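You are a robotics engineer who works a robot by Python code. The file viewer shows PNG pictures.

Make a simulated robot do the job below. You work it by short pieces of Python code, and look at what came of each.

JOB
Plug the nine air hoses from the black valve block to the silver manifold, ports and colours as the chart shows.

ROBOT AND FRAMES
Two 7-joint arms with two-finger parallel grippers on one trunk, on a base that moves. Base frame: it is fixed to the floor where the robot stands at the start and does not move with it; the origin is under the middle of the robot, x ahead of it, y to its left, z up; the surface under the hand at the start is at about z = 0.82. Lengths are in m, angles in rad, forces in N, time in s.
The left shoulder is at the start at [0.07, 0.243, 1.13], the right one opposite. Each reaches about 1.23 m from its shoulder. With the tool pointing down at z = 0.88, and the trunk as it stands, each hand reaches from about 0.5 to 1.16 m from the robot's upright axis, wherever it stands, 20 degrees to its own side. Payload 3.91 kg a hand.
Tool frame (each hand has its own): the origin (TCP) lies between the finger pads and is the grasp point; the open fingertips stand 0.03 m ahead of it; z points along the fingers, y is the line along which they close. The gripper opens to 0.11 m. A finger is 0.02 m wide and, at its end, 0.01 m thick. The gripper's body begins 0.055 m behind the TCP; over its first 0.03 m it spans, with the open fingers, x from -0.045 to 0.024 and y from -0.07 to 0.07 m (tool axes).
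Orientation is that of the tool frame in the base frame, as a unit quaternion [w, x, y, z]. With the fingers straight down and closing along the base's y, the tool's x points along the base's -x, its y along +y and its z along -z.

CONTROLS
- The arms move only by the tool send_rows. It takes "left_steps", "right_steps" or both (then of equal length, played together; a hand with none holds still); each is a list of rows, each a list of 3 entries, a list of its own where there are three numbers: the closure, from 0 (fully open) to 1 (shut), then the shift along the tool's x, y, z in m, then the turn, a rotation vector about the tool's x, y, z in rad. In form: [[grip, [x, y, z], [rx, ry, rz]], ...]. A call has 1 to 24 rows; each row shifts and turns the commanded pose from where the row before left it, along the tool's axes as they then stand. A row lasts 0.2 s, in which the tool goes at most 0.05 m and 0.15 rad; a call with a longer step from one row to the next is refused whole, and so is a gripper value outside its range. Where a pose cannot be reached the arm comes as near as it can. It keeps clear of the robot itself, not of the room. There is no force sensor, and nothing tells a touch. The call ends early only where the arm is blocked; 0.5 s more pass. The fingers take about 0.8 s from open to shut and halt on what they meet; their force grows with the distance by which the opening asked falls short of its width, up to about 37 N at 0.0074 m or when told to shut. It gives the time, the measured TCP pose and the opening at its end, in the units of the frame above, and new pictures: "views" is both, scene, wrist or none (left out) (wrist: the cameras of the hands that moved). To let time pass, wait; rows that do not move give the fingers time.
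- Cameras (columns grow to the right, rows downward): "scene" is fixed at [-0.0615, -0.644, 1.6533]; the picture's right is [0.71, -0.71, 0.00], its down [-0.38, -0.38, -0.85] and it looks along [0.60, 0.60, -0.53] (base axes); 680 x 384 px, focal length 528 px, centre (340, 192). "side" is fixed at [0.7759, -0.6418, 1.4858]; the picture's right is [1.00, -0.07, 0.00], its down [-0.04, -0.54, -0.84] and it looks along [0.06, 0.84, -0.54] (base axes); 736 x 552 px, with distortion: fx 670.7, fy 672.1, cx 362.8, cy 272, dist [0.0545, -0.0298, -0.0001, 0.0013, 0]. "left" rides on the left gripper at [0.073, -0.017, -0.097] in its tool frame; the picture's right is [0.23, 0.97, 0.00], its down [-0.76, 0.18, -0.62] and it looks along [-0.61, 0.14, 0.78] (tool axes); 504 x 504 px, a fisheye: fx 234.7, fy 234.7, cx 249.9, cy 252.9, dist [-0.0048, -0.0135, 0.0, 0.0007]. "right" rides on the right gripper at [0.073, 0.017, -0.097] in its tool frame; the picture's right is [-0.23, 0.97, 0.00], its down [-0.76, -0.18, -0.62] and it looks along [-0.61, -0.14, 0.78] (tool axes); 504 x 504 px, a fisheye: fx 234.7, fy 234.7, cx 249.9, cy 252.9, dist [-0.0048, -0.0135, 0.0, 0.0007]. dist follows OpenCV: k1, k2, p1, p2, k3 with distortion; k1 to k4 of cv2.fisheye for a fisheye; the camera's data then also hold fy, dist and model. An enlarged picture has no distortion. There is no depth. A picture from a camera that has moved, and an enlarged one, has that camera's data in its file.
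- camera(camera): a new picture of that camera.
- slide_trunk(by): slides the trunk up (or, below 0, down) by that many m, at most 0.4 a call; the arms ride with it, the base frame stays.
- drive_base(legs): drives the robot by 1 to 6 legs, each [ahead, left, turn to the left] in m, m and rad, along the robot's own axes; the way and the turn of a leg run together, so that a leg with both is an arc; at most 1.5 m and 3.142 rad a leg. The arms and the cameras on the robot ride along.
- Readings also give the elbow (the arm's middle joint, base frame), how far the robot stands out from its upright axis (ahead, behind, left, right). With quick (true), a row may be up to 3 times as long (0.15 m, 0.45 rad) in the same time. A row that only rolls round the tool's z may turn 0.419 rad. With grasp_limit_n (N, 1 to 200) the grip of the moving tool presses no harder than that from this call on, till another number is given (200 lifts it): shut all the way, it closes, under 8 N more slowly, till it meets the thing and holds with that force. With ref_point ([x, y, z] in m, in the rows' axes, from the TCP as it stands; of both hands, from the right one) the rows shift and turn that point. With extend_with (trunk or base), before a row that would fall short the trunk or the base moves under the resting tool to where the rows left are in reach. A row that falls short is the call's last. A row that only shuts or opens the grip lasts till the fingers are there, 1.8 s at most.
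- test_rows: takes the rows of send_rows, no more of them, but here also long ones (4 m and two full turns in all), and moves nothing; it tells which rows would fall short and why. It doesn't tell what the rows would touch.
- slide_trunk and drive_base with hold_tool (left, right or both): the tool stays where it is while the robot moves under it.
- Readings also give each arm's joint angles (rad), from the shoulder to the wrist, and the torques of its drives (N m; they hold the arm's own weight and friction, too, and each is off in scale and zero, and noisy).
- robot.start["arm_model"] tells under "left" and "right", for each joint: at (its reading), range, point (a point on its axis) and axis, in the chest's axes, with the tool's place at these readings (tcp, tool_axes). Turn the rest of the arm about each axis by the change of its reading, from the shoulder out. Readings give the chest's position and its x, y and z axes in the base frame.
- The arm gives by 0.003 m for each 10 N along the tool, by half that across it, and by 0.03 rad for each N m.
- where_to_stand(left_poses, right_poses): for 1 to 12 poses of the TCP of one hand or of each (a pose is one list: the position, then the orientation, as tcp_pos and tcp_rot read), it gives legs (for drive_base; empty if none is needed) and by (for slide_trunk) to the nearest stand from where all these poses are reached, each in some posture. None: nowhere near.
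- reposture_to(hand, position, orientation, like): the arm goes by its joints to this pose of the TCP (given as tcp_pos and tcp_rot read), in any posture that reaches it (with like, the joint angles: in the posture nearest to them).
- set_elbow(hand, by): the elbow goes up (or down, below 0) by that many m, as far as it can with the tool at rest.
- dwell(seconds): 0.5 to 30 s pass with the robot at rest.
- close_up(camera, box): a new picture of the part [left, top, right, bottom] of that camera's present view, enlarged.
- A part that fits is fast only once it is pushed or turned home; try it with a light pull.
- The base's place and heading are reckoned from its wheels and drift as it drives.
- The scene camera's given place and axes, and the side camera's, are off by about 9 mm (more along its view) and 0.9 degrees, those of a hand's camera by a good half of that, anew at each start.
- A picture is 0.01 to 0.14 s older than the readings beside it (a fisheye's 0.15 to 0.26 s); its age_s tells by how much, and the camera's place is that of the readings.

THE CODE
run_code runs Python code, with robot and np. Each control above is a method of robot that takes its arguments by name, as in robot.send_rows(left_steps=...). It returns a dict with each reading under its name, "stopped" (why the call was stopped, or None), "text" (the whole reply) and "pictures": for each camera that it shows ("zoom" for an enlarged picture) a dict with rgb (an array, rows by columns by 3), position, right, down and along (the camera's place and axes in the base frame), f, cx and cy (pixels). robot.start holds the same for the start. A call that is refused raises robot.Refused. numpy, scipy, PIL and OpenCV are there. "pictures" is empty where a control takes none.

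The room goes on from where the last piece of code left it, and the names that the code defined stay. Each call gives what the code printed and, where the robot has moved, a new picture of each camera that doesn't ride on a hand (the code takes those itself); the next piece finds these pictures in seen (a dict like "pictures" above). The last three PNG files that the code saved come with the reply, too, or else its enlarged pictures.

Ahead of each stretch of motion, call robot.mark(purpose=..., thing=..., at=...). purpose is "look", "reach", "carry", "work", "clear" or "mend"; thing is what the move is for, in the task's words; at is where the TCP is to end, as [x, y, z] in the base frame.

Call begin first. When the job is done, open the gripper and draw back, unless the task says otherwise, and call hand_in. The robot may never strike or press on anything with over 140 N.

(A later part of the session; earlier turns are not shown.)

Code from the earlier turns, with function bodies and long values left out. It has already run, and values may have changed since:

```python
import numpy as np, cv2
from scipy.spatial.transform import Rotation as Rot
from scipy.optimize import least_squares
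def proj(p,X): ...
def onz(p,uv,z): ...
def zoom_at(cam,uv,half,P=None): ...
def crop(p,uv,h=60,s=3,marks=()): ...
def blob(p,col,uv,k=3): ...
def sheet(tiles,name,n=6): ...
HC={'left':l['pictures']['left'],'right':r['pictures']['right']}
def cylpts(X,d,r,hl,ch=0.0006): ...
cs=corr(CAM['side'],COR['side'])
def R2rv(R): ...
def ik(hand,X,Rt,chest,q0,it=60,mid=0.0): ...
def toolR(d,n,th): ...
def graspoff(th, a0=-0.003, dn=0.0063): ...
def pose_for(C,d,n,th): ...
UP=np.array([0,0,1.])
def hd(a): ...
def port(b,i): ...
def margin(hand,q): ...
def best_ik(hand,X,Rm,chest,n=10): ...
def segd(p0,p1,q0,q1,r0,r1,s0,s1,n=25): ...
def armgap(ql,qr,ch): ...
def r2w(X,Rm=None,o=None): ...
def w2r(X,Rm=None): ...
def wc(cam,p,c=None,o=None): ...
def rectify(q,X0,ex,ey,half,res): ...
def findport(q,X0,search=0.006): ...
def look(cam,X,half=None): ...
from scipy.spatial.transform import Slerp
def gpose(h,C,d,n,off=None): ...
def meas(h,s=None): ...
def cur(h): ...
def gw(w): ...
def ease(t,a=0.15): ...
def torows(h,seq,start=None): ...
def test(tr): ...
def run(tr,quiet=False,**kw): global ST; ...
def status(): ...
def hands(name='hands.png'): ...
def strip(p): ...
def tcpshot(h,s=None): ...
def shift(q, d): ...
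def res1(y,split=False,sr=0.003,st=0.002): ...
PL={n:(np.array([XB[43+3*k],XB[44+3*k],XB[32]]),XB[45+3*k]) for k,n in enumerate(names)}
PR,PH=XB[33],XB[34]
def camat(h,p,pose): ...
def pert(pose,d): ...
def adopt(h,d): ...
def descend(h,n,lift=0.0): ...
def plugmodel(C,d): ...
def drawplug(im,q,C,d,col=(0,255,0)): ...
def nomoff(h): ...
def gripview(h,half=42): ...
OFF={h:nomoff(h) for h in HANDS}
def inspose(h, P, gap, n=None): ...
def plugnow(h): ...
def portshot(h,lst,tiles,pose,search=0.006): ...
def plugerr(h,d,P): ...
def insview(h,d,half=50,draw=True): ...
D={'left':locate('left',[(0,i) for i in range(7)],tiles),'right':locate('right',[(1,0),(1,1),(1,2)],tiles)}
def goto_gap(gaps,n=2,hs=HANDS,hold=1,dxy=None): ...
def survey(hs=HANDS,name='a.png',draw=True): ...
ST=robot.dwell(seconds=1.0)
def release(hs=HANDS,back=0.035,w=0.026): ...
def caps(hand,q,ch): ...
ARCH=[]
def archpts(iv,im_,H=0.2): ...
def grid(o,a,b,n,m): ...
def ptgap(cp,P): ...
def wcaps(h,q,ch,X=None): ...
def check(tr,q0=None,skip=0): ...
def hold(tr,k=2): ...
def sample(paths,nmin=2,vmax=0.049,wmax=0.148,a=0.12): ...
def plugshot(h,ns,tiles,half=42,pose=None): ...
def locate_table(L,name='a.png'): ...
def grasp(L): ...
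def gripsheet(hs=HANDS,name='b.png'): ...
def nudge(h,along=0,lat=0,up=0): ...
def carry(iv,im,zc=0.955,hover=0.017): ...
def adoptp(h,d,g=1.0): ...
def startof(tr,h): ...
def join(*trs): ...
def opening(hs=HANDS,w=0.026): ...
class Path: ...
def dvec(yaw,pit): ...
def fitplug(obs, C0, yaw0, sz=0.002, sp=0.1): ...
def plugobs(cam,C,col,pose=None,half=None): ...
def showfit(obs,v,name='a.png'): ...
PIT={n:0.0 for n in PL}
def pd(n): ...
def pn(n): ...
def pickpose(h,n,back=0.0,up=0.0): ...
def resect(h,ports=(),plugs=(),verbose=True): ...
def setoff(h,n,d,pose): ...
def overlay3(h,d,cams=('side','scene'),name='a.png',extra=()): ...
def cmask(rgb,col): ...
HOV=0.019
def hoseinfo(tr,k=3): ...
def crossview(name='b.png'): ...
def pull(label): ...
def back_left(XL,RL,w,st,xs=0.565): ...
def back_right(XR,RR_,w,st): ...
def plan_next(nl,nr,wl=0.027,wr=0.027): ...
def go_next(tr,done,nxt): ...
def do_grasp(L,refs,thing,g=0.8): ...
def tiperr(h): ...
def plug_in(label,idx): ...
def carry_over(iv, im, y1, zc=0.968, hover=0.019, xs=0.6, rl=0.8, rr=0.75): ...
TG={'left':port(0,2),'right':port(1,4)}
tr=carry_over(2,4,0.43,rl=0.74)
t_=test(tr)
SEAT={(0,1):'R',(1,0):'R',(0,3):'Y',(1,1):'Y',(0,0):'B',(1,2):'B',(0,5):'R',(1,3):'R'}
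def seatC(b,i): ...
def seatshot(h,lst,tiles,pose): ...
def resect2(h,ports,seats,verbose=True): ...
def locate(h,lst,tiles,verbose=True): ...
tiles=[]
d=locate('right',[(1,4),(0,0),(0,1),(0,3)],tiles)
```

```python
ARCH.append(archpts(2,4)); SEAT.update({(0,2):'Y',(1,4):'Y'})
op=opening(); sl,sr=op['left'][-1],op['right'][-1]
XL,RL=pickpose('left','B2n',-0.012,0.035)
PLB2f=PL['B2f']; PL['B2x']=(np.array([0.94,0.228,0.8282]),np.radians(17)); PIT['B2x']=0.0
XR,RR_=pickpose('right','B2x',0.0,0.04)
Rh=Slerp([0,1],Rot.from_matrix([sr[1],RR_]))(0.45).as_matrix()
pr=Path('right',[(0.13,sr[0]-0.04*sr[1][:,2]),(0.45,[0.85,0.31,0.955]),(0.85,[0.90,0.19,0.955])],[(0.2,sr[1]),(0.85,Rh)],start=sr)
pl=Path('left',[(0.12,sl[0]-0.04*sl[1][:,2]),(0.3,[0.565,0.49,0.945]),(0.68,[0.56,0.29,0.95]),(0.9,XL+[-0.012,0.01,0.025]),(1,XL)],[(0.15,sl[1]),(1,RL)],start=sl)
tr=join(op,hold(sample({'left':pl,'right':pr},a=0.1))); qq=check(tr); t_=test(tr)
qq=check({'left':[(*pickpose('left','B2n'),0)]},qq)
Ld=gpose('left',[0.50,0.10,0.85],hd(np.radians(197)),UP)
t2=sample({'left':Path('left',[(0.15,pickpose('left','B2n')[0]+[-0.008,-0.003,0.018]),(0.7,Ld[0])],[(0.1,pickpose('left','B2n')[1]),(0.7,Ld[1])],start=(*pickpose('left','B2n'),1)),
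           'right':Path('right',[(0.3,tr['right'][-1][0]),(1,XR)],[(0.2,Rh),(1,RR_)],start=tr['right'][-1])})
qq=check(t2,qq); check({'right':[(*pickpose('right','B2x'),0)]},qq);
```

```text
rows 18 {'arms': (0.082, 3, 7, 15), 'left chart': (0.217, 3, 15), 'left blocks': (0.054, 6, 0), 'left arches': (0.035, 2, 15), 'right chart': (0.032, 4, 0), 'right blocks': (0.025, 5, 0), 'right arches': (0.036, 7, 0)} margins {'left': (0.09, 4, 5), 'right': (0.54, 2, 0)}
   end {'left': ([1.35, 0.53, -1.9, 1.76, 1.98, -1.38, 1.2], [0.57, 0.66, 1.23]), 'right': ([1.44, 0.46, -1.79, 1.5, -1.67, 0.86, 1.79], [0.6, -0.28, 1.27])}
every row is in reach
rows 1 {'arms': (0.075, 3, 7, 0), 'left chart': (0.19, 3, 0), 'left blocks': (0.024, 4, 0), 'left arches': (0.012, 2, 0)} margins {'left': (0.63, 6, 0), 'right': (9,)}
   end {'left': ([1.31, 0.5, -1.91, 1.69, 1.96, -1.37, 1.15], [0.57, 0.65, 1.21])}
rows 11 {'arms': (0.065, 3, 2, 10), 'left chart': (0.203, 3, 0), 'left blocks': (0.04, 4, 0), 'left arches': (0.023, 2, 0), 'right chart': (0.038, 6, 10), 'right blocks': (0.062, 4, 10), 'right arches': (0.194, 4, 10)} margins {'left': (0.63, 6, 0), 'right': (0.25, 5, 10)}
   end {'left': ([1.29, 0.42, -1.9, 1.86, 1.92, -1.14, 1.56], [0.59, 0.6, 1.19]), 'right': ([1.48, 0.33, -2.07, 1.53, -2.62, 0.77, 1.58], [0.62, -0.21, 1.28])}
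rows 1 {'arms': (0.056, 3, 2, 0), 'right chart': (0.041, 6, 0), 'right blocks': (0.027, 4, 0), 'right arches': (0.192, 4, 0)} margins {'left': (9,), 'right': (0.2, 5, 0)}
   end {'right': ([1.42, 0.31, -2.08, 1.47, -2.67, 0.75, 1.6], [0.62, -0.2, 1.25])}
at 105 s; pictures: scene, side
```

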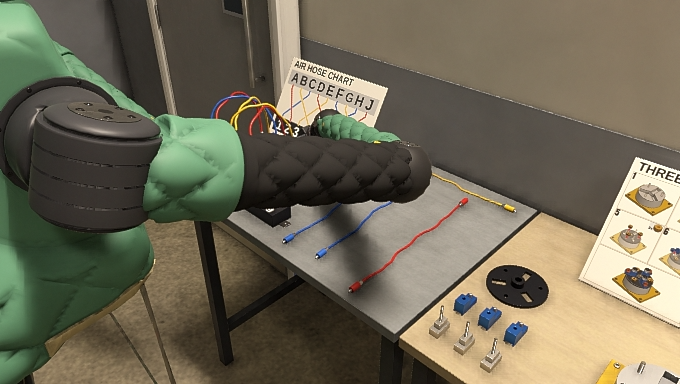

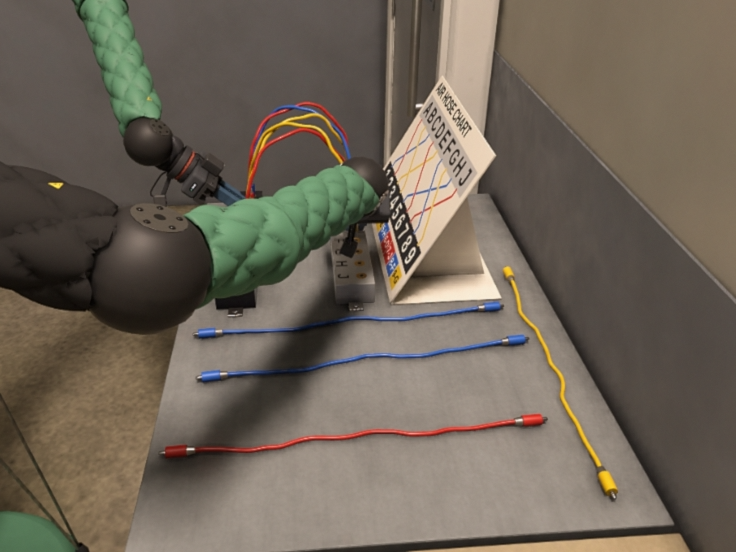

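```python
go_next(tr,'yellow air hose 3-E','near plug of the blue air hose for 8-F')
locate_table({'left':['B2n','B3n','R3n']}); hands(); print(ST['left_elbow'])
check({'left':[(*pickpose('left','B2n'),0)]});
```

```text
t=109.7 left tcp [0.6008 0.2116 0.8854] d(mm) [ 2.4 -2.5 -0.9] drot [ 0.002 -0.004  0.002] w 0.0261 q [1.35, 0.54, -1.89, 1.78, 1.96, -1.38, 1.21]
t=109.7 right tcp [0.9017 0.1901 0.9545] d(mm) [ 1.7  0.1 -0.5] drot [-0.001  0.003 -0.002] w 0.0263 q [1.44, 0.46, -1.79, 1.52, -1.69, 0.87, 1.82]
left true-cmd: rot [ 0.0014 -0.0035  0.0013] mm [ 1.6 -2.5  0.9] rms 0.11
[0.5646, 0.6603, 1.233]
rows 1 {'arms': (0.073, 3, 7, 0), 'left chart': (0.19, 3, 0), 'left blocks': (0.024, 4, 0), 'left arches': (0.012, 2, 0)} margins {'left': (0.63, 6, 0), 'right': (9,)}
   end {'left': ([1.3, 0.52, -1.9, 1.7, 1.95, -1.38, 1.15], [0.57, 0.65, 1.21])}
at 110 s; pictures: scene, side, a.png, hands.png
```

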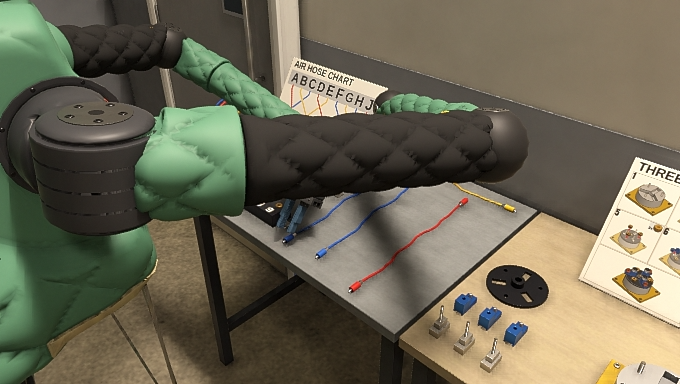

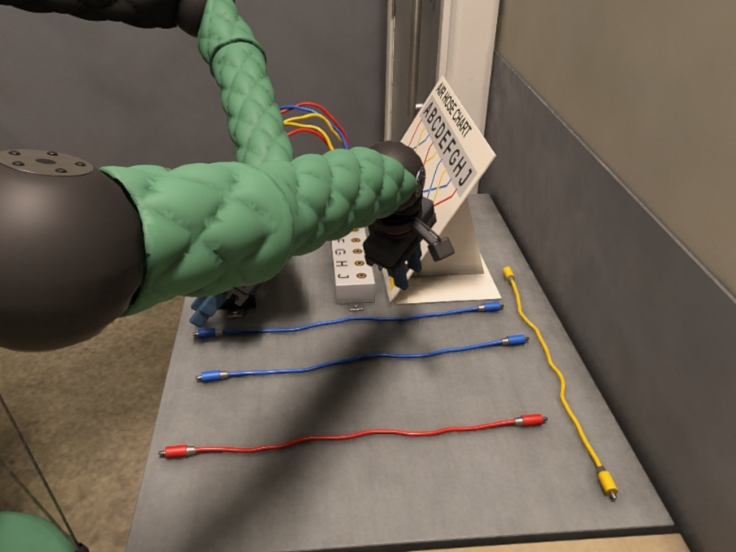

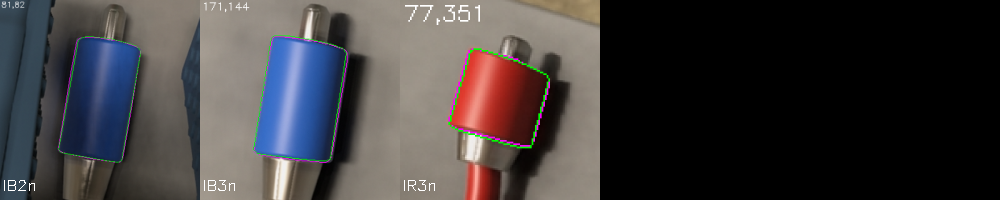

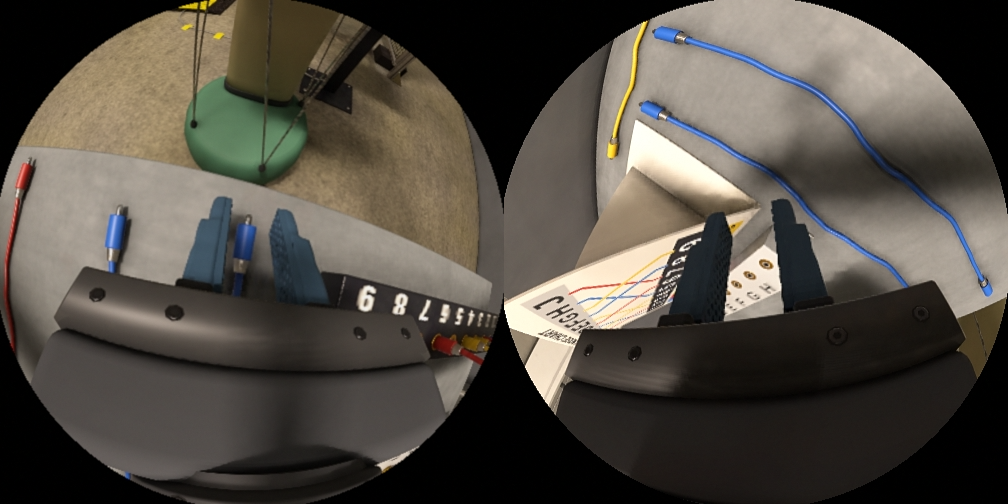

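```python
ST=robot.set_elbow(hand='left',by=0.08); HC['left']=HC['right']=None; print(ST['left_elbow']); status()
locate_table({'left':['B2n','B3n','R3n']})
do_grasp({'left':'B2n'},{'left':['B3n','R3n']},'near plug of the blue air hose for 8-F')
```

```text
[0.5912, 0.6277, 1.3012]
t=110.9 left tcp [0.6012 0.2116 0.8858] d(mm) [ 2.8 -2.5 -0.5] drot [ 0.004 -0.004  0.001] w 0.0261 q [1.52, 0.47, -2.12, 1.79, 2.11, -1.23, 1.13]
t=110.9 right tcp [0.901  0.1903 0.955 ] d(mm) [1.  0.3 0. ] drot [-0.001  0.003 -0.002] w 0.0263 q [1.45, 0.47, -1.79, 1.52, -1.69, 0.87, 1.82]
left true-cmd: rot [ 0.0035 -0.0034  0.0009] mm [ 1.7 -1.6 -0.6] rms 0.1
rows 6 {'arms': (0.07, 3, 7, 1), 'left chart': (0.19, 3, 3), 'left blocks': (0.025, 4, 3), 'left arches': (0.041, 2, 3)} margins {'left': (0.44, 3, 2), 'right': (9,)}
   end {'left': ([1.47, 0.45, -2.12, 1.7, 2.11, -1.23, 1.08], [0.6, 0.62, 1.28])}
every row is in reach
t=112.4 left tcp [0.6116 0.2149 0.8513] d(mm) [ 1.2 -0.1 -0.3] drot [ 0.002 -0.001  0.002] w 0.0131 q [1.48, 0.45, -2.13, 1.72, 2.1, -1.22, 1.09]
t=112.4 right tcp [0.9009 0.1902 0.9545] d(mm) [ 0.9  0.2 -0.5] drot [-0.001  0.003 -0.002] w 0.0263 q [1.45, 0.47, -1.79, 1.52, -1.69, 0.88, 1.82]
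left true-cmd: rot [ 0.0005 -0.0012  0.0021] mm [ 1.1 -0.5  1.7] rms 0.78
left plug in hand: along 1.1 up -1.9 mm, tilt 0.001
at 112 s; pictures: scene, side, a.png, b.png
```

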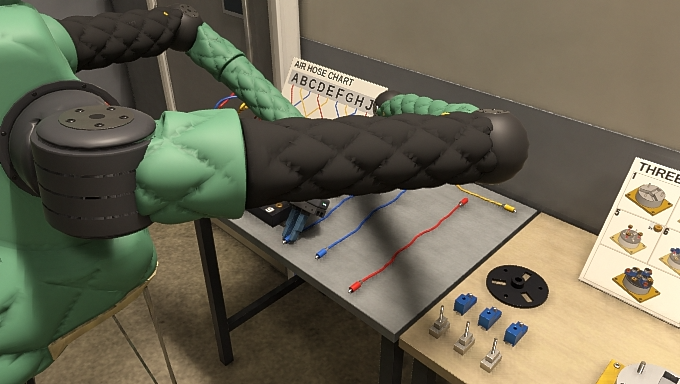

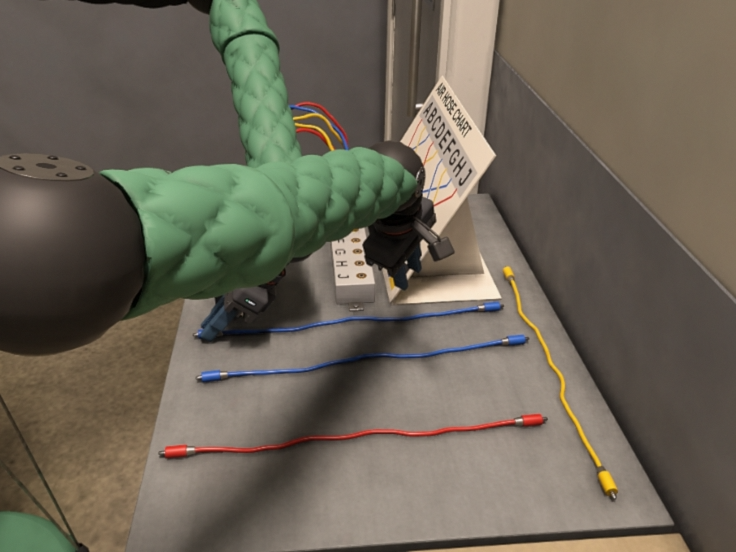

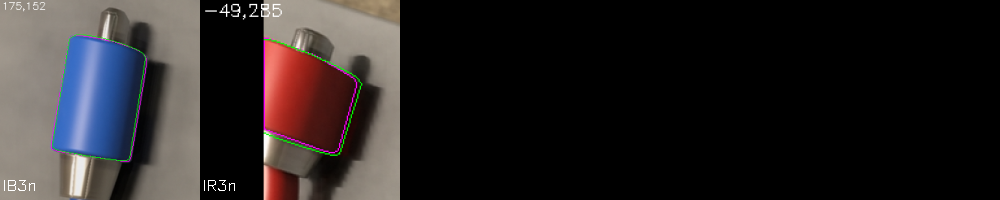

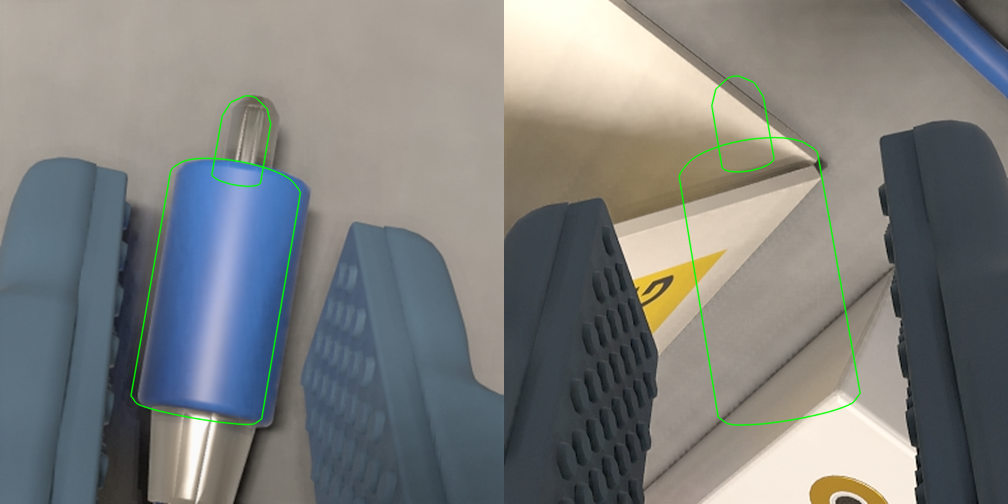

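```python
locate_table({'left':['B2n','B3n']}); setoff('left','B2n',D['left'],cur('left'))
Ld=gpose('left',[0.50,0.10,0.85],hd(np.radians(197)),UP); X0,R0=cur('left')
XR,RR_=pickpose('right','B2x',0.0,0.05)
tr=hold(sample({'left':Path('left',[(0.15,X0+[-0.008,-0.003,0.018]),(0.75,Ld[0])],[(0.1,R0),(0.75,Ld[1])]),
           'right':Path('right',[(0.3,cur('right')[0]),(1,XR)],[(0.15,cur('right')[1]),(1,RR_)])},nmin=13,a=0.15))
check(tr); t_=test(tr)
if 'every row' in t_['text']:
    robot.mark(purpose='reach',thing='far plug of the blue air hose for 8-F, drawn clear of the chart',at=[float(v) for v in XR])
    run(tr); hands()
```

```text
left true-cmd: rot [ 0.0011 -0.0012  0.0011] mm [ 1.1 -0.8  0.9] rms 0.12
left plug in hand: along 1.1 up -1.1 mm, tilt 0.001
rows 15 {'arms': (0.07, 3, 2, 12), 'left chart': (0.197, 3, 0), 'left blocks': (0.034, 4, 0), 'left arches': (0.048, 2, 0), 'right chart': (0.037, 6, 12), 'right blocks': (0.072, 4, 12), 'right arches': (0.194, 4, 12)} margins {'left': (0.44, 3, 0), 'right': (0.26, 5, 12)}
   end {'left': ([1.46, 0.36, -2.11, 1.87, 2.09, -0.97, 1.46], [0.62, 0.57, 1.27]), 'right': ([1.49, 0.32, -2.07, 1.54, -2.6, 0.79, 1.57], [0.62, -0.22, 1.29])}
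every row is in reach
t=115.5 left tcp [0.5167 0.1036 0.8726] d(mm) [ 0.8 -1.3 -0.5] drot [-0.001 -0.007  0.003] w 0.013 q [1.47, 0.35, -2.11, 1.88, 2.08, -0.96, 1.49]
t=115.5 right tcp [0.9238 0.2231 0.902 ] d(mm) [1.1 0.4 1.8] drot [ 0.003  0.003 -0.002] w 0.0263 q [1.49, 0.34, -2.05, 1.56, -2.61, 0.8, 1.57]
at 116 s; pictures: scene, side, a.png, hands.png
```

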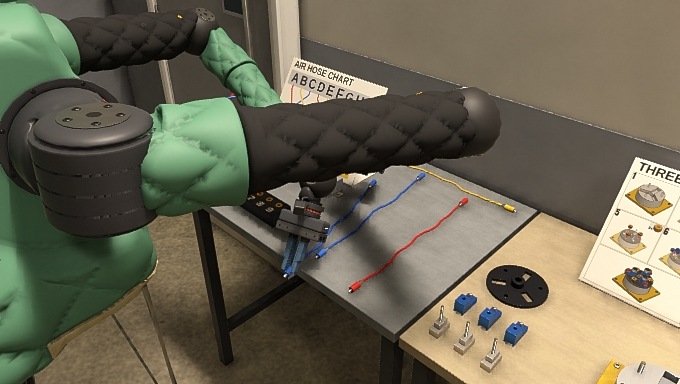

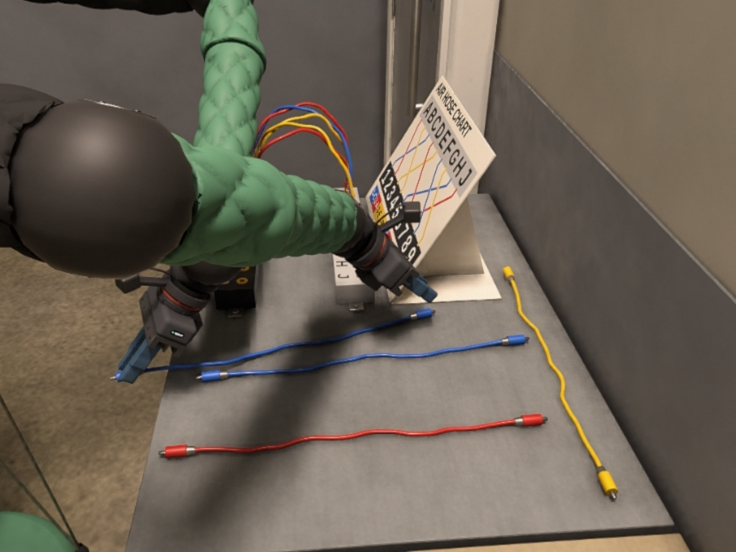

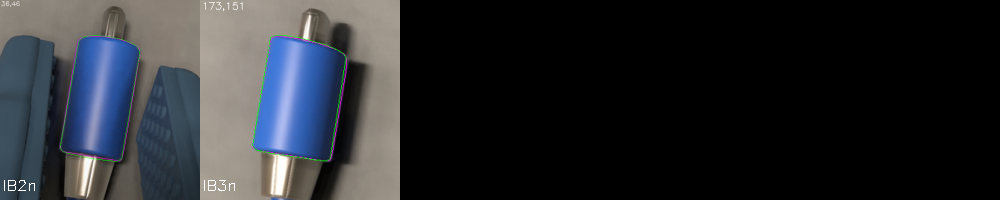

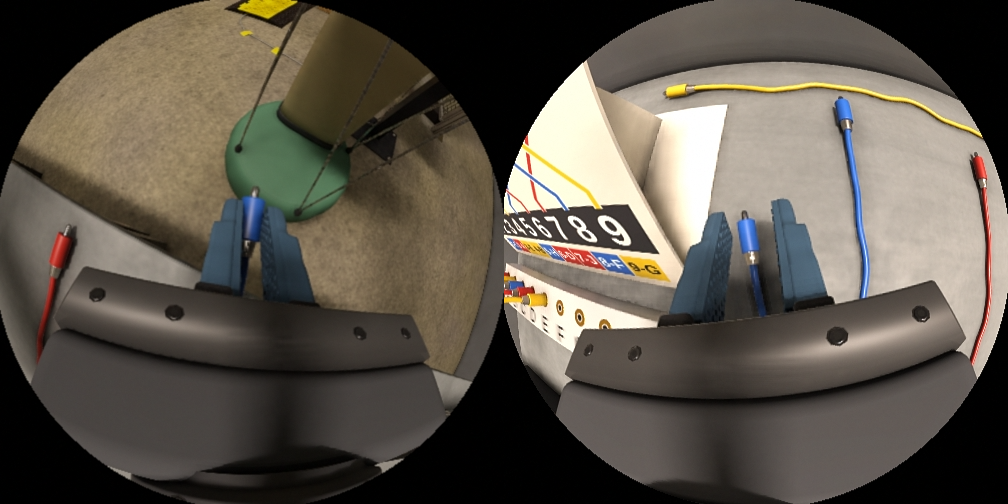

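```python
C=onz(cs,(424,314),0.8282)[0]; print(C)
obs=[plugobs('side',C,'B'),plugobs('scene',C,'B')]
v=fitplug(obs,C,np.radians(15),sz=0.001,sp=0.05); PL['B2x']=(v[:3],v[3]); PIT['B2x']=v[4]
def locate_mix(h,ns,lst,name='b.png'):
    tiles=[]; t2=[]
    d=resect(h,portshot(h,lst,[],meas(h),0.006),plugshot(h,ns,[]),False); pose=pert(cur(h),d)
    D[h]=resect(h,portshot(h,lst,t2,pose,0.002),plugshot(h,ns,tiles,pose=pose)); sheet(tiles+[cv2.resize(t,(200,200)) for t in t2],name,6)
locate_mix('right',['B2x','B3f','R3f'],[(1,5),(1,6)])
obs.append(plugobs('right',v[:3],'B',pert(cur('right'),D['right'])))
v=fitplug(obs,v[:3],v[3],sz=0.001,sp=0.05); showfit(obs,v)
```

```text
[0.9404 0.2396 0.8282]
plug [0.9403 0.2402 0.8294] yaw 25.3 pitch -11.8 rms 1.66
right true-cmd: rot [ 0.0035  0.0038 -0.0014] mm [-0.9 -0.1  0.9] rms 0.53
plug [0.9401 0.2401 0.8294] yaw 22.0 pitch -10.0 rms 1.63
at 116 s; pictures: b.png, a.png
```

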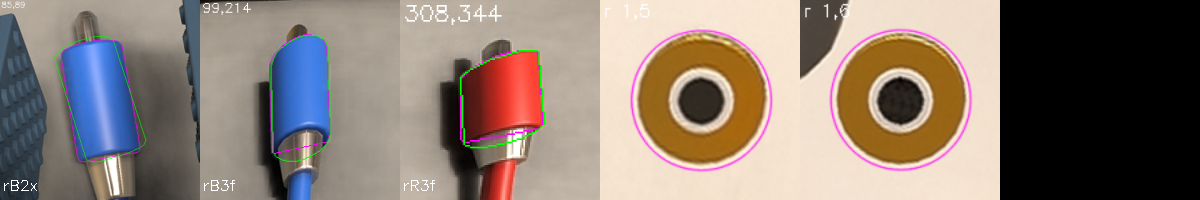

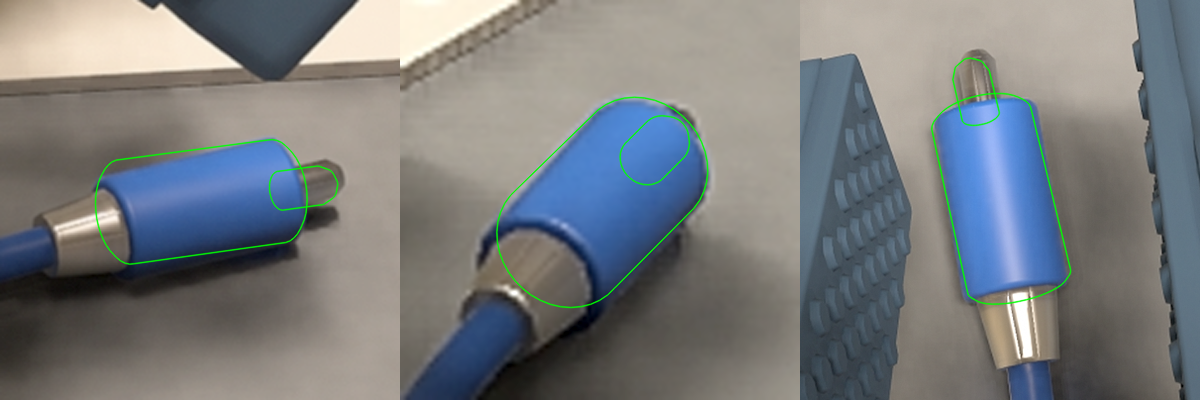

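```python
LOOSE=[False]
def cmask(rgb,col):
    x=rgb.astype(np.float32)+2; r,g,b=x[...,0],x[...,1],x[...,2]
    if col=='B': m=((b>1.3*r)&(b>1.12*g)&(b>30)) if LOOSE[0] else ((b>1.3*r)&(b>1.25*g)&(b>40))
    elif col=='R': m=(r>1.6*g)&(r>1.6*b)&(r>35)
    else: m=((r>2.1*b)&(g>1.65*b)&(r>50)&(g>0.55*r)) if LOOSE[0] else ((r>2.3*b)&(g>1.75*b)&(r>50)&(g>0.55*r))
    return m.astype(np.uint8)
LOOSE[0]=True; obs=[plugobs('side',C,'B'),plugobs('scene',C,'B')]; LOOSE[0]=False
obs.append(plugobs('right',v[:3],'B',pert(cur('right'),D['right'])))
obs=[(q,hh,s*(2 if i<2 else 0.7)) for i,(q,hh,s) in enumerate(obs)]
v=fitplug(obs,C,np.radians(17),sz=0.0005,sp=0.03); showfit(obs,v)
```

```text
plug [0.9399 0.2402 0.8288] yaw 18.0 pitch -3.6 rms 0.92
at 116 s; pictures: a.png
```

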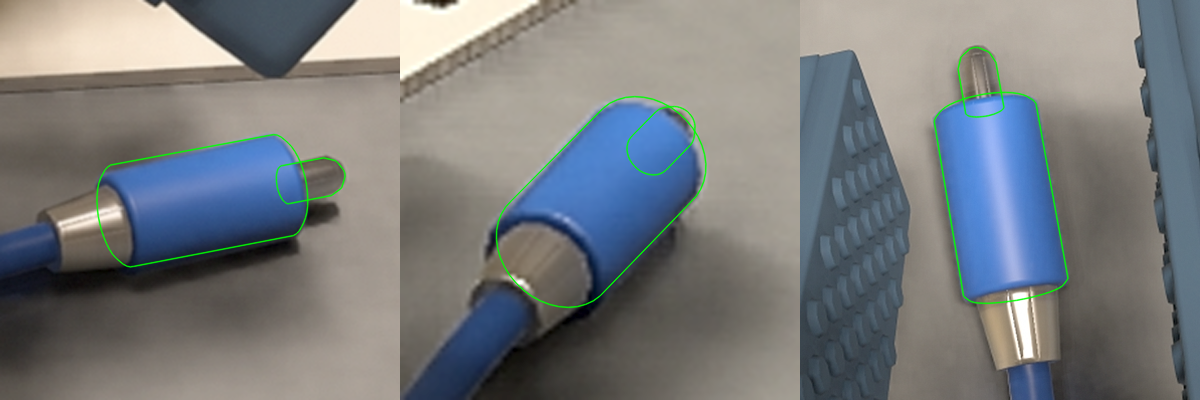

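```python
PL['B2x']=(np.array([0.9399,0.2402,0.8283]),np.radians(18.0)); PIT['B2x']=np.radians(-0.7)
locate_mix('right',['B2x','B3f','R3f'],[(1,5),(1,6)])
adoptp('right',D['right'],0.8); tr=grasp({'right':'B2x'}); tr['right'].append(tr['right'][-1]); check(tr); t_=test(tr)
if 'every row' in t_['text']:
    robot.mark(purpose='reach',thing='far plug of the blue air hose for 8-F',at=[float(v) for v in tr['right'][-1][0]])
    run(tr); locate_mix('right',['B3f','Y3p'],[(1,5),(1,6)],'a.png'); setoff('right','B2x',D['right'],cur('right')); gripsheet()
```

```text
right true-cmd: rot [ 0.0035  0.0037 -0.0018] mm [-1.  -0.2  0.9] rms 0.28
rows 7 {'arms': (0.059, 3, 2, 3), 'right chart': (0.029, 6, 2), 'right blocks': (0.023, 4, 3), 'right arches': (0.181, 4, 3)} margins {'left': (9,), 'right': (0.22, 5, 3)}
   end {'right': ([1.42, 0.29, -2.06, 1.46, -2.64, 0.75, 1.57], [0.62, -0.2, 1.25])}
every row is in reach
t=117.6 left tcp [0.5167 0.1037 0.8725] d(mm) [ 0.8 -1.2 -0.6] drot [-0.001 -0.007  0.003] w 0.013 q [1.47, 0.35, -2.11, 1.88, 2.08, -0.96, 1.48]
t=117.6 right tcp [0.9232 0.234  0.8485] d(mm) [ 0.3 -0.7 -2.3] drot [ 0.003  0.001 -0.003] w 0.013 q [1.42, 0.3, -2.07, 1.48, -2.65, 0.76, 1.58]
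right true-cmd: rot [ 0.0032  0.0013 -0.0029] mm [-0.8 -0.5 -1.5] rms 0.41
right plug in hand: along 0.9 up 1.2 mm, tilt 0.000
at 118 s; pictures: scene, side, a.png, b.png
```

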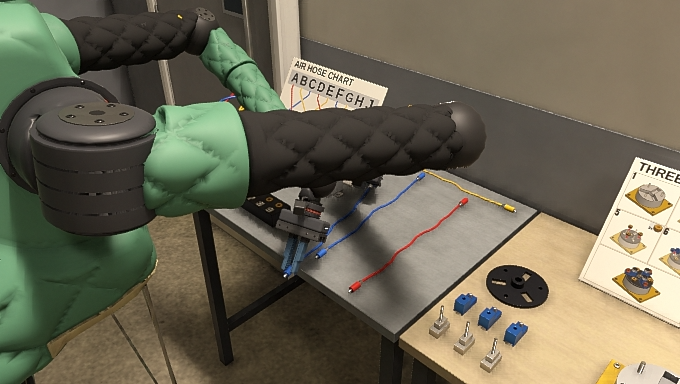

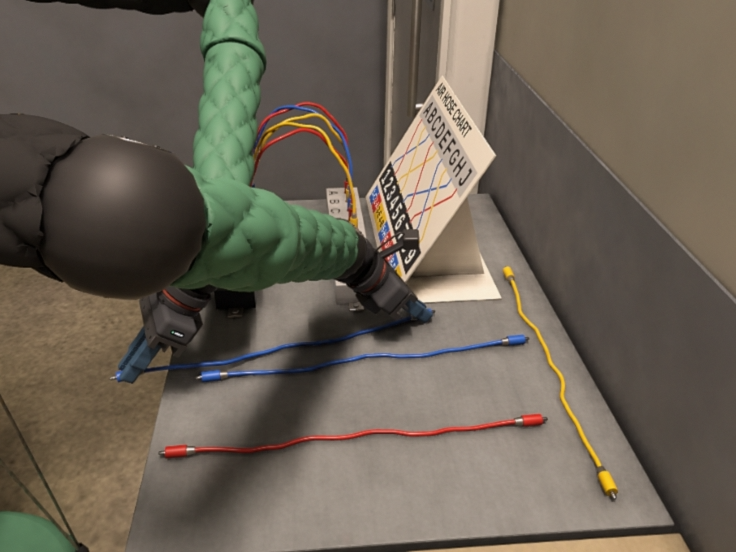

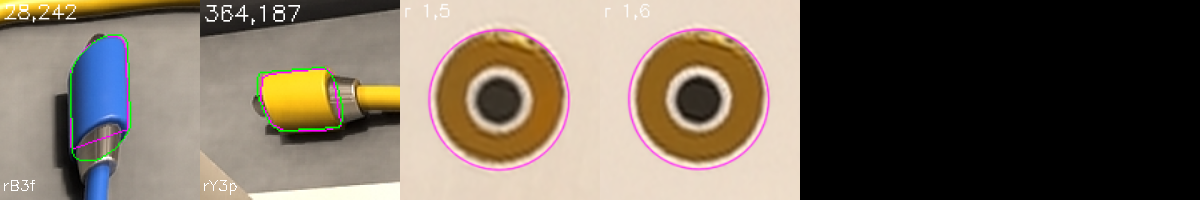

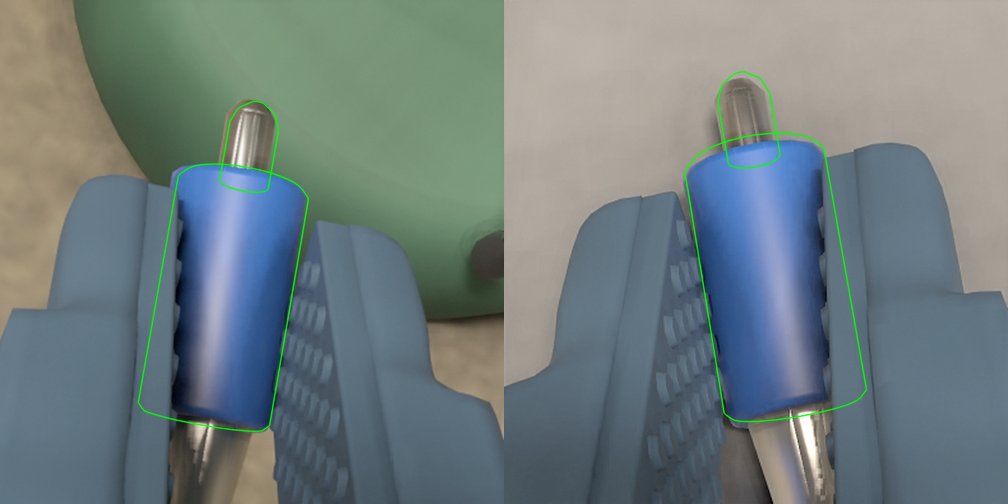

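```python
nudge('right',-0.6); nudge('left',0,-0.25)
TG={'left':port(0,7),'right':port(1,5)}
L0,R0=plugnow('left'),plugnow('right'); Le,Re=TG['left']+(PH+HOV)*UP,TG['right']+(PH+HOV)*UP
pl=Path('left',[(0.15,L0+[0.01,0.005,0.03]),(0.5,[0.595,0.185,0.94]),(0.85,Le+[-0.003,-0.02,0.04]),(1,Le)],[(0.02,cur('left')[1]),(0.8,inspose('left',TG['left'],HOV)[1])],ref=OFF['left'][0])
pr=Path('right',[(0.15,R0+[-0.02,-0.005,0.042]),(0.5,[0.858,0.26,0.94]),(0.85,Re+[0,-0.02,0.04]),(1,Re)],[(0.04,cur('right')[1]),(0.82,inspose('right',TG['right'],HOV)[1])],ref=OFF['right'][0])
tr=hold(sample({'left':pl,'right':pr},a=0.1)); check(tr); t_=test(tr); hoseinfo(tr)
```

```text
rows 22 {'arms': (0.056, 3, 2, 0), 'left chart': (0.253, 6, 19), 'left blocks': (0.074, 6, 19), 'left arches': (0.066, 4, 19), 'right chart': (0.029, 6, 1), 'right blocks': (0.029, 4, 0), 'right arches': (0.077, 7, 19)} margins {'left': (0.0, 3, 15), 'right': (0.23, 5, 0)}
   end {'left': ([1.7, 0.6, -2.57, 2.31, 0.08, -1.34, 2.32], [0.56, 0.7, 1.38]), 'right': ([1.18, 0.21, -1.57, 1.31, -1.45, 0.72, 2.45], [0.6, -0.15, 1.14])}
every row is in reach
0 [0.5   0.1   0.854] [0.937 0.239 0.837] 0.46 [-0.96 -0.29 -0.  ] [ 0.95  0.31 -0.01]
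3 [0.51  0.105 0.881] [0.918 0.235 0.875] 0.428 [-0.93 -0.25 -0.28] [ 0.98  0.11 -0.19]
6 [0.543 0.129 0.914] [0.89  0.241 0.912] 0.364 [-0.82 -0.19 -0.54] [ 0.89 -0.08 -0.44]
9 [0.585 0.17  0.938] [0.863 0.254 0.938] 0.291 [-0.63 -0.13 -0.76] [ 0.7  -0.19 -0.68]
12 [0.611 0.223 0.939] [0.851 0.291 0.939] 0.249 [-0.39 -0.07 -0.92] [ 0.44 -0.19 -0.88]
15 [0.632 0.294 0.936] [0.844 0.371 0.936] 0.225 [-0.12 -0.02 -0.99] [ 0.15 -0.09 -0.98]
18 [0.643 0.348 0.903] [0.842 0.431 0.903] 0.215 [ 0.  0. -1.] [ 0. -0. -1.]
21 [0.643 0.351 0.892] [0.842 0.433 0.892] 0.215 [ 0.  0. -1.] [ 0. -0. -1.]
at 118 s; pictures: scene, side
```

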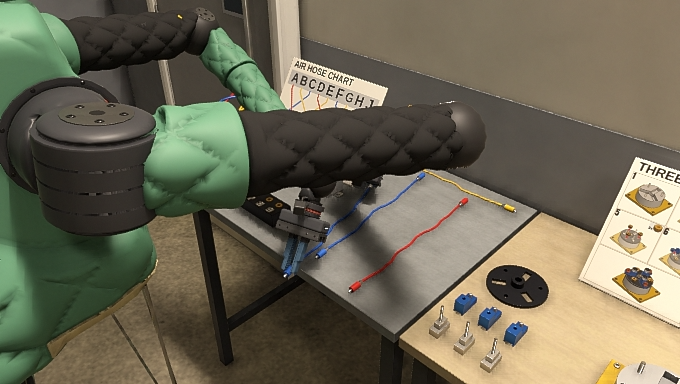

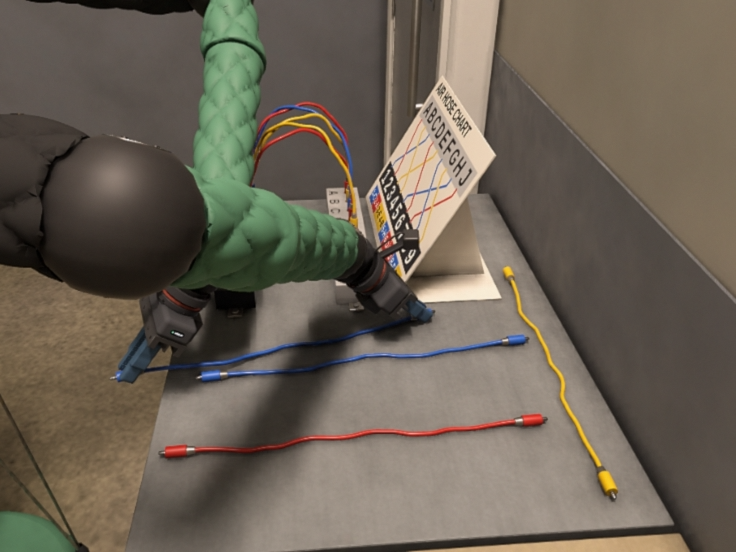

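```python
robot.mark(purpose='carry',thing='blue air hose to valve port 8 and manifold port F',at=[float(v) for v in inspose('left',TG['left'],0)[0]])
run(tr)
LST={'left':[(0,i) for i in (4,5,6,7,8)],'right':[(1,5),(1,6),(1,7),(0,2)]}
survey()
```

```text
t=123.2 left tcp [0.6192 0.3489 0.9097] d(mm) [ 0.5 -1.9  0.1] drot [ 0.002 -0.004  0.001] w 0.013 q [1.39, 0.84, -2.17, 2.32, 0.03, -1.39, 1.95]
t=123.2 right tcp [0.8429 0.4121 0.9092] d(mm) [ 1.2 -0.3 -1.1] drot [-0.005  0.002  0.004] w 0.013 q [1.2, 0.22, -1.59, 1.33, -1.44, 0.71, 2.46]
left true-cmd: rot [ 0.0004 -0.0042  0.0017] mm [-1.   0.3  0.7] res [-0.0, -0.1, -0.3, -0.2, -0.5, 0.4, 0.3, 0.2, 0.5, 0.1, -0.3, -1.6, -1.6, -1.4]
left tip-port mm [-0.9  0.3 10.8] shoulder gap 19.8 axis [ 0.004  0.    -1.   ]
right true-cmd: rot [-0.0049  0.0013  0.003 ] mm [ 0.5 -0.8 -1.1] res [-0.7, 0.4, 0.4, -0.2, 0.2, -0.2, 0.0, -0.1, -0.2, -0.2, -0.0, -0.2]
right tip-port mm [ 0.3 -1.   8.8] shoulder gap 17.8 axis [-0.001 -0.005 -1.   ]
at 123 s; pictures: scene, side, a.png
```

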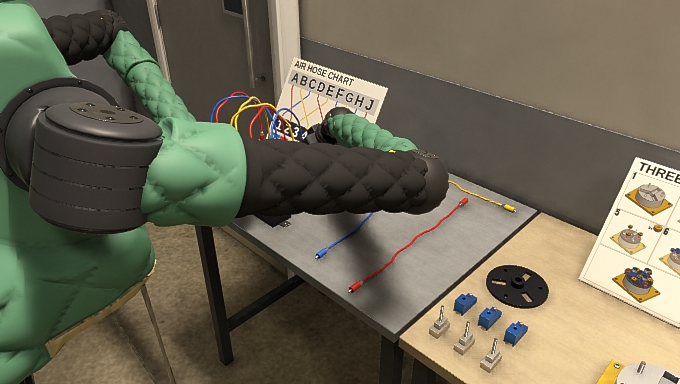

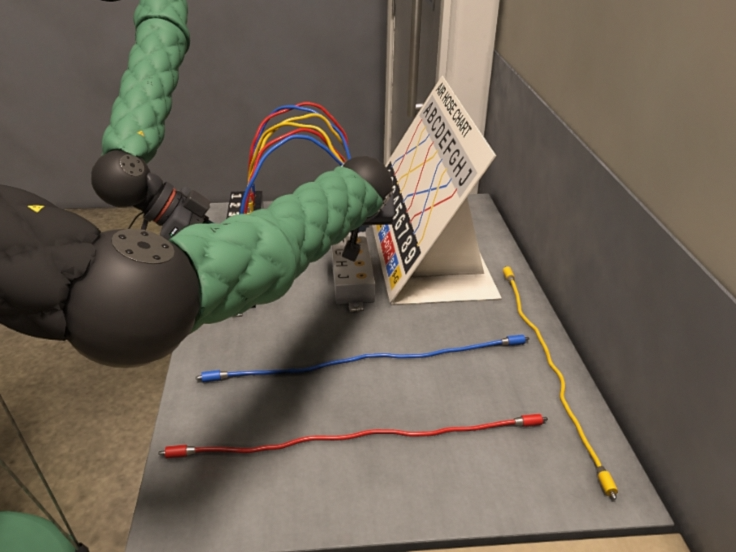

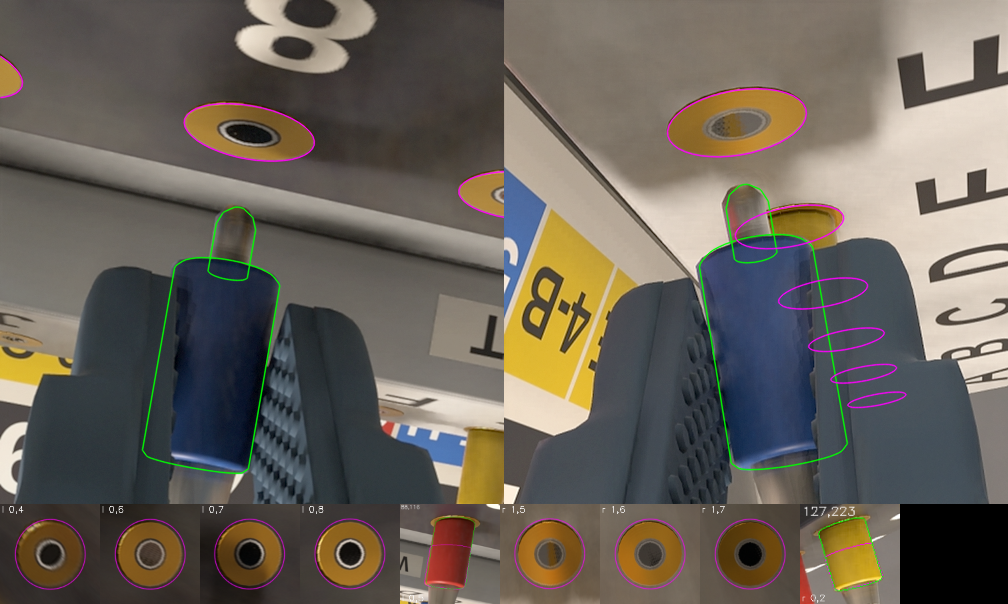

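```python
print('holds:',plug_in('blue plugs in ports 8 and F',{'left':7,'right':5}))
```

```text
t=124.3 left tcp [0.6192 0.3498 0.9014] d(mm) [ 0.5 -1.   0.3] drot [ 0.002 -0.004  0.001] w 0.013 q [1.37, 0.83, -2.17, 2.31, 0.01, -1.38, 1.96]
t=124.3 right tcp [0.8428 0.4118 0.9014] d(mm) [ 1.1 -0.6 -0.4] drot [-0.005  0.002  0.004] w 0.013 q [1.19, 0.22, -1.59, 1.32, -1.44, 0.7, 2.45]
left true-cmd: rot [ 0.0007 -0.0042  0.0016] mm [-0.9 -0.9  1. ] res [0.2, 0.3, -0.8, -0.2, 0.0, 0.5, 0.3, -0.1, -0.3, -1.1, -1.2, -0.9]
left tip-port mm [-0.8 -0.8  2.6] shoulder gap 11.6 axis [ 0.004  0.001 -1.   ]
right true-cmd: rot [-0.0051  0.0014  0.0036] mm [-0.3  0.  -0.7] res [-0.1, 0.0, 0.2, -0.0, 0.1, -0.0, -0.3, -0.0, 0.0, -0.1]
right tip-port mm [-0.4 -0.2  0.6] shoulder gap 9.6 axis [-0.001 -0.005 -1.   ]
t=125.8 left tcp [0.6199 0.3499 0.89  ] d(mm) [ 1.2 -0.9  5.9] drot [ 0.004 -0.021  0.   ] w 0.013 q [1.36, 0.83, -2.18, 2.28, -0.02, -1.37, 1.97]
t=125.8 right tcp [0.8433 0.4115 0.8908] d(mm) [ 1.6 -0.9  6. ] drot [ 0.004  0.007 -0.003] w 0.013 q [1.17, 0.21, -1.58, 1.3, -1.43, 0.7, 2.42]
left true-cmd: rot [ 0.0027 -0.0209  0.0011] mm [-0.6  0.   5.4] res [0.6, 0.2, -1.0, -0.2, 0.1, 0.4, 0.1, -0.4, -0.8, -0.9, -0.9, -0.8]
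left tip-port mm [ 0.3  0.2 -9.6] shoulder gap -0.6 axis [ 0.021  0.003 -1.   ]
right true-cmd: rot [ 0.0034  0.0071 -0.0017] mm [-0.2 -0.6  6.2] res [-0.1, -0.2, 0.1, 0.3, 0.3, 0.3, 0.1, -0.3, -0.2, -0.4]
right tip-port mm [-0.4 -0.5 -9.2] shoulder gap -0.2 axis [-0.007  0.003 -1.   ]
t=126.7 left tcp [0.6201 0.3503 0.8897] d(mm) [ 1.4 -0.5 -2.6] drot [ 0.004 -0.001  0.002] w 0.013 q [1.36, 0.83, -2.18, 2.29, 0.0, -1.37, 1.96]
t=126.7 right tcp [0.8433 0.4119 0.8911] d(mm) [ 1.6 -0.5 -1.9] drot [-0.008  0.007 -0.002] w 0.013 q [1.18, 0.22, -1.6, 1.31, -1.44, 0.7, 2.45]
left true-cmd: rot [ 0.0016 -0.0015  0.0022] mm [ 0.1  0.  -2.3] res [0.1, -0.1, -0.4, 0.1, -0.0, 0.3, 0.2, -0.3, -0.7, -1.0, -1.1, -0.8]
left tip-port mm [ 0.2  0.1 -9.6] shoulder gap -0.6 axis [ 0.002  0.002 -1.   ]
right true-cmd: rot [-0.0079  0.0071 -0.0014] mm [-0.2 -0.4 -1.6] res [-0.1, -0.2, 0.1, 0.1, 0.4, 0.4, 0.2, 0.4, 0.4, 0.1]
right tip-port mm [-0.4 -0.7 -9.1] shoulder gap -0.1 axis [-0.007 -0.008 -1.   ]
holds: True
at 127 s; pictures: scene, side, a1.png, a2.png, a.png
```

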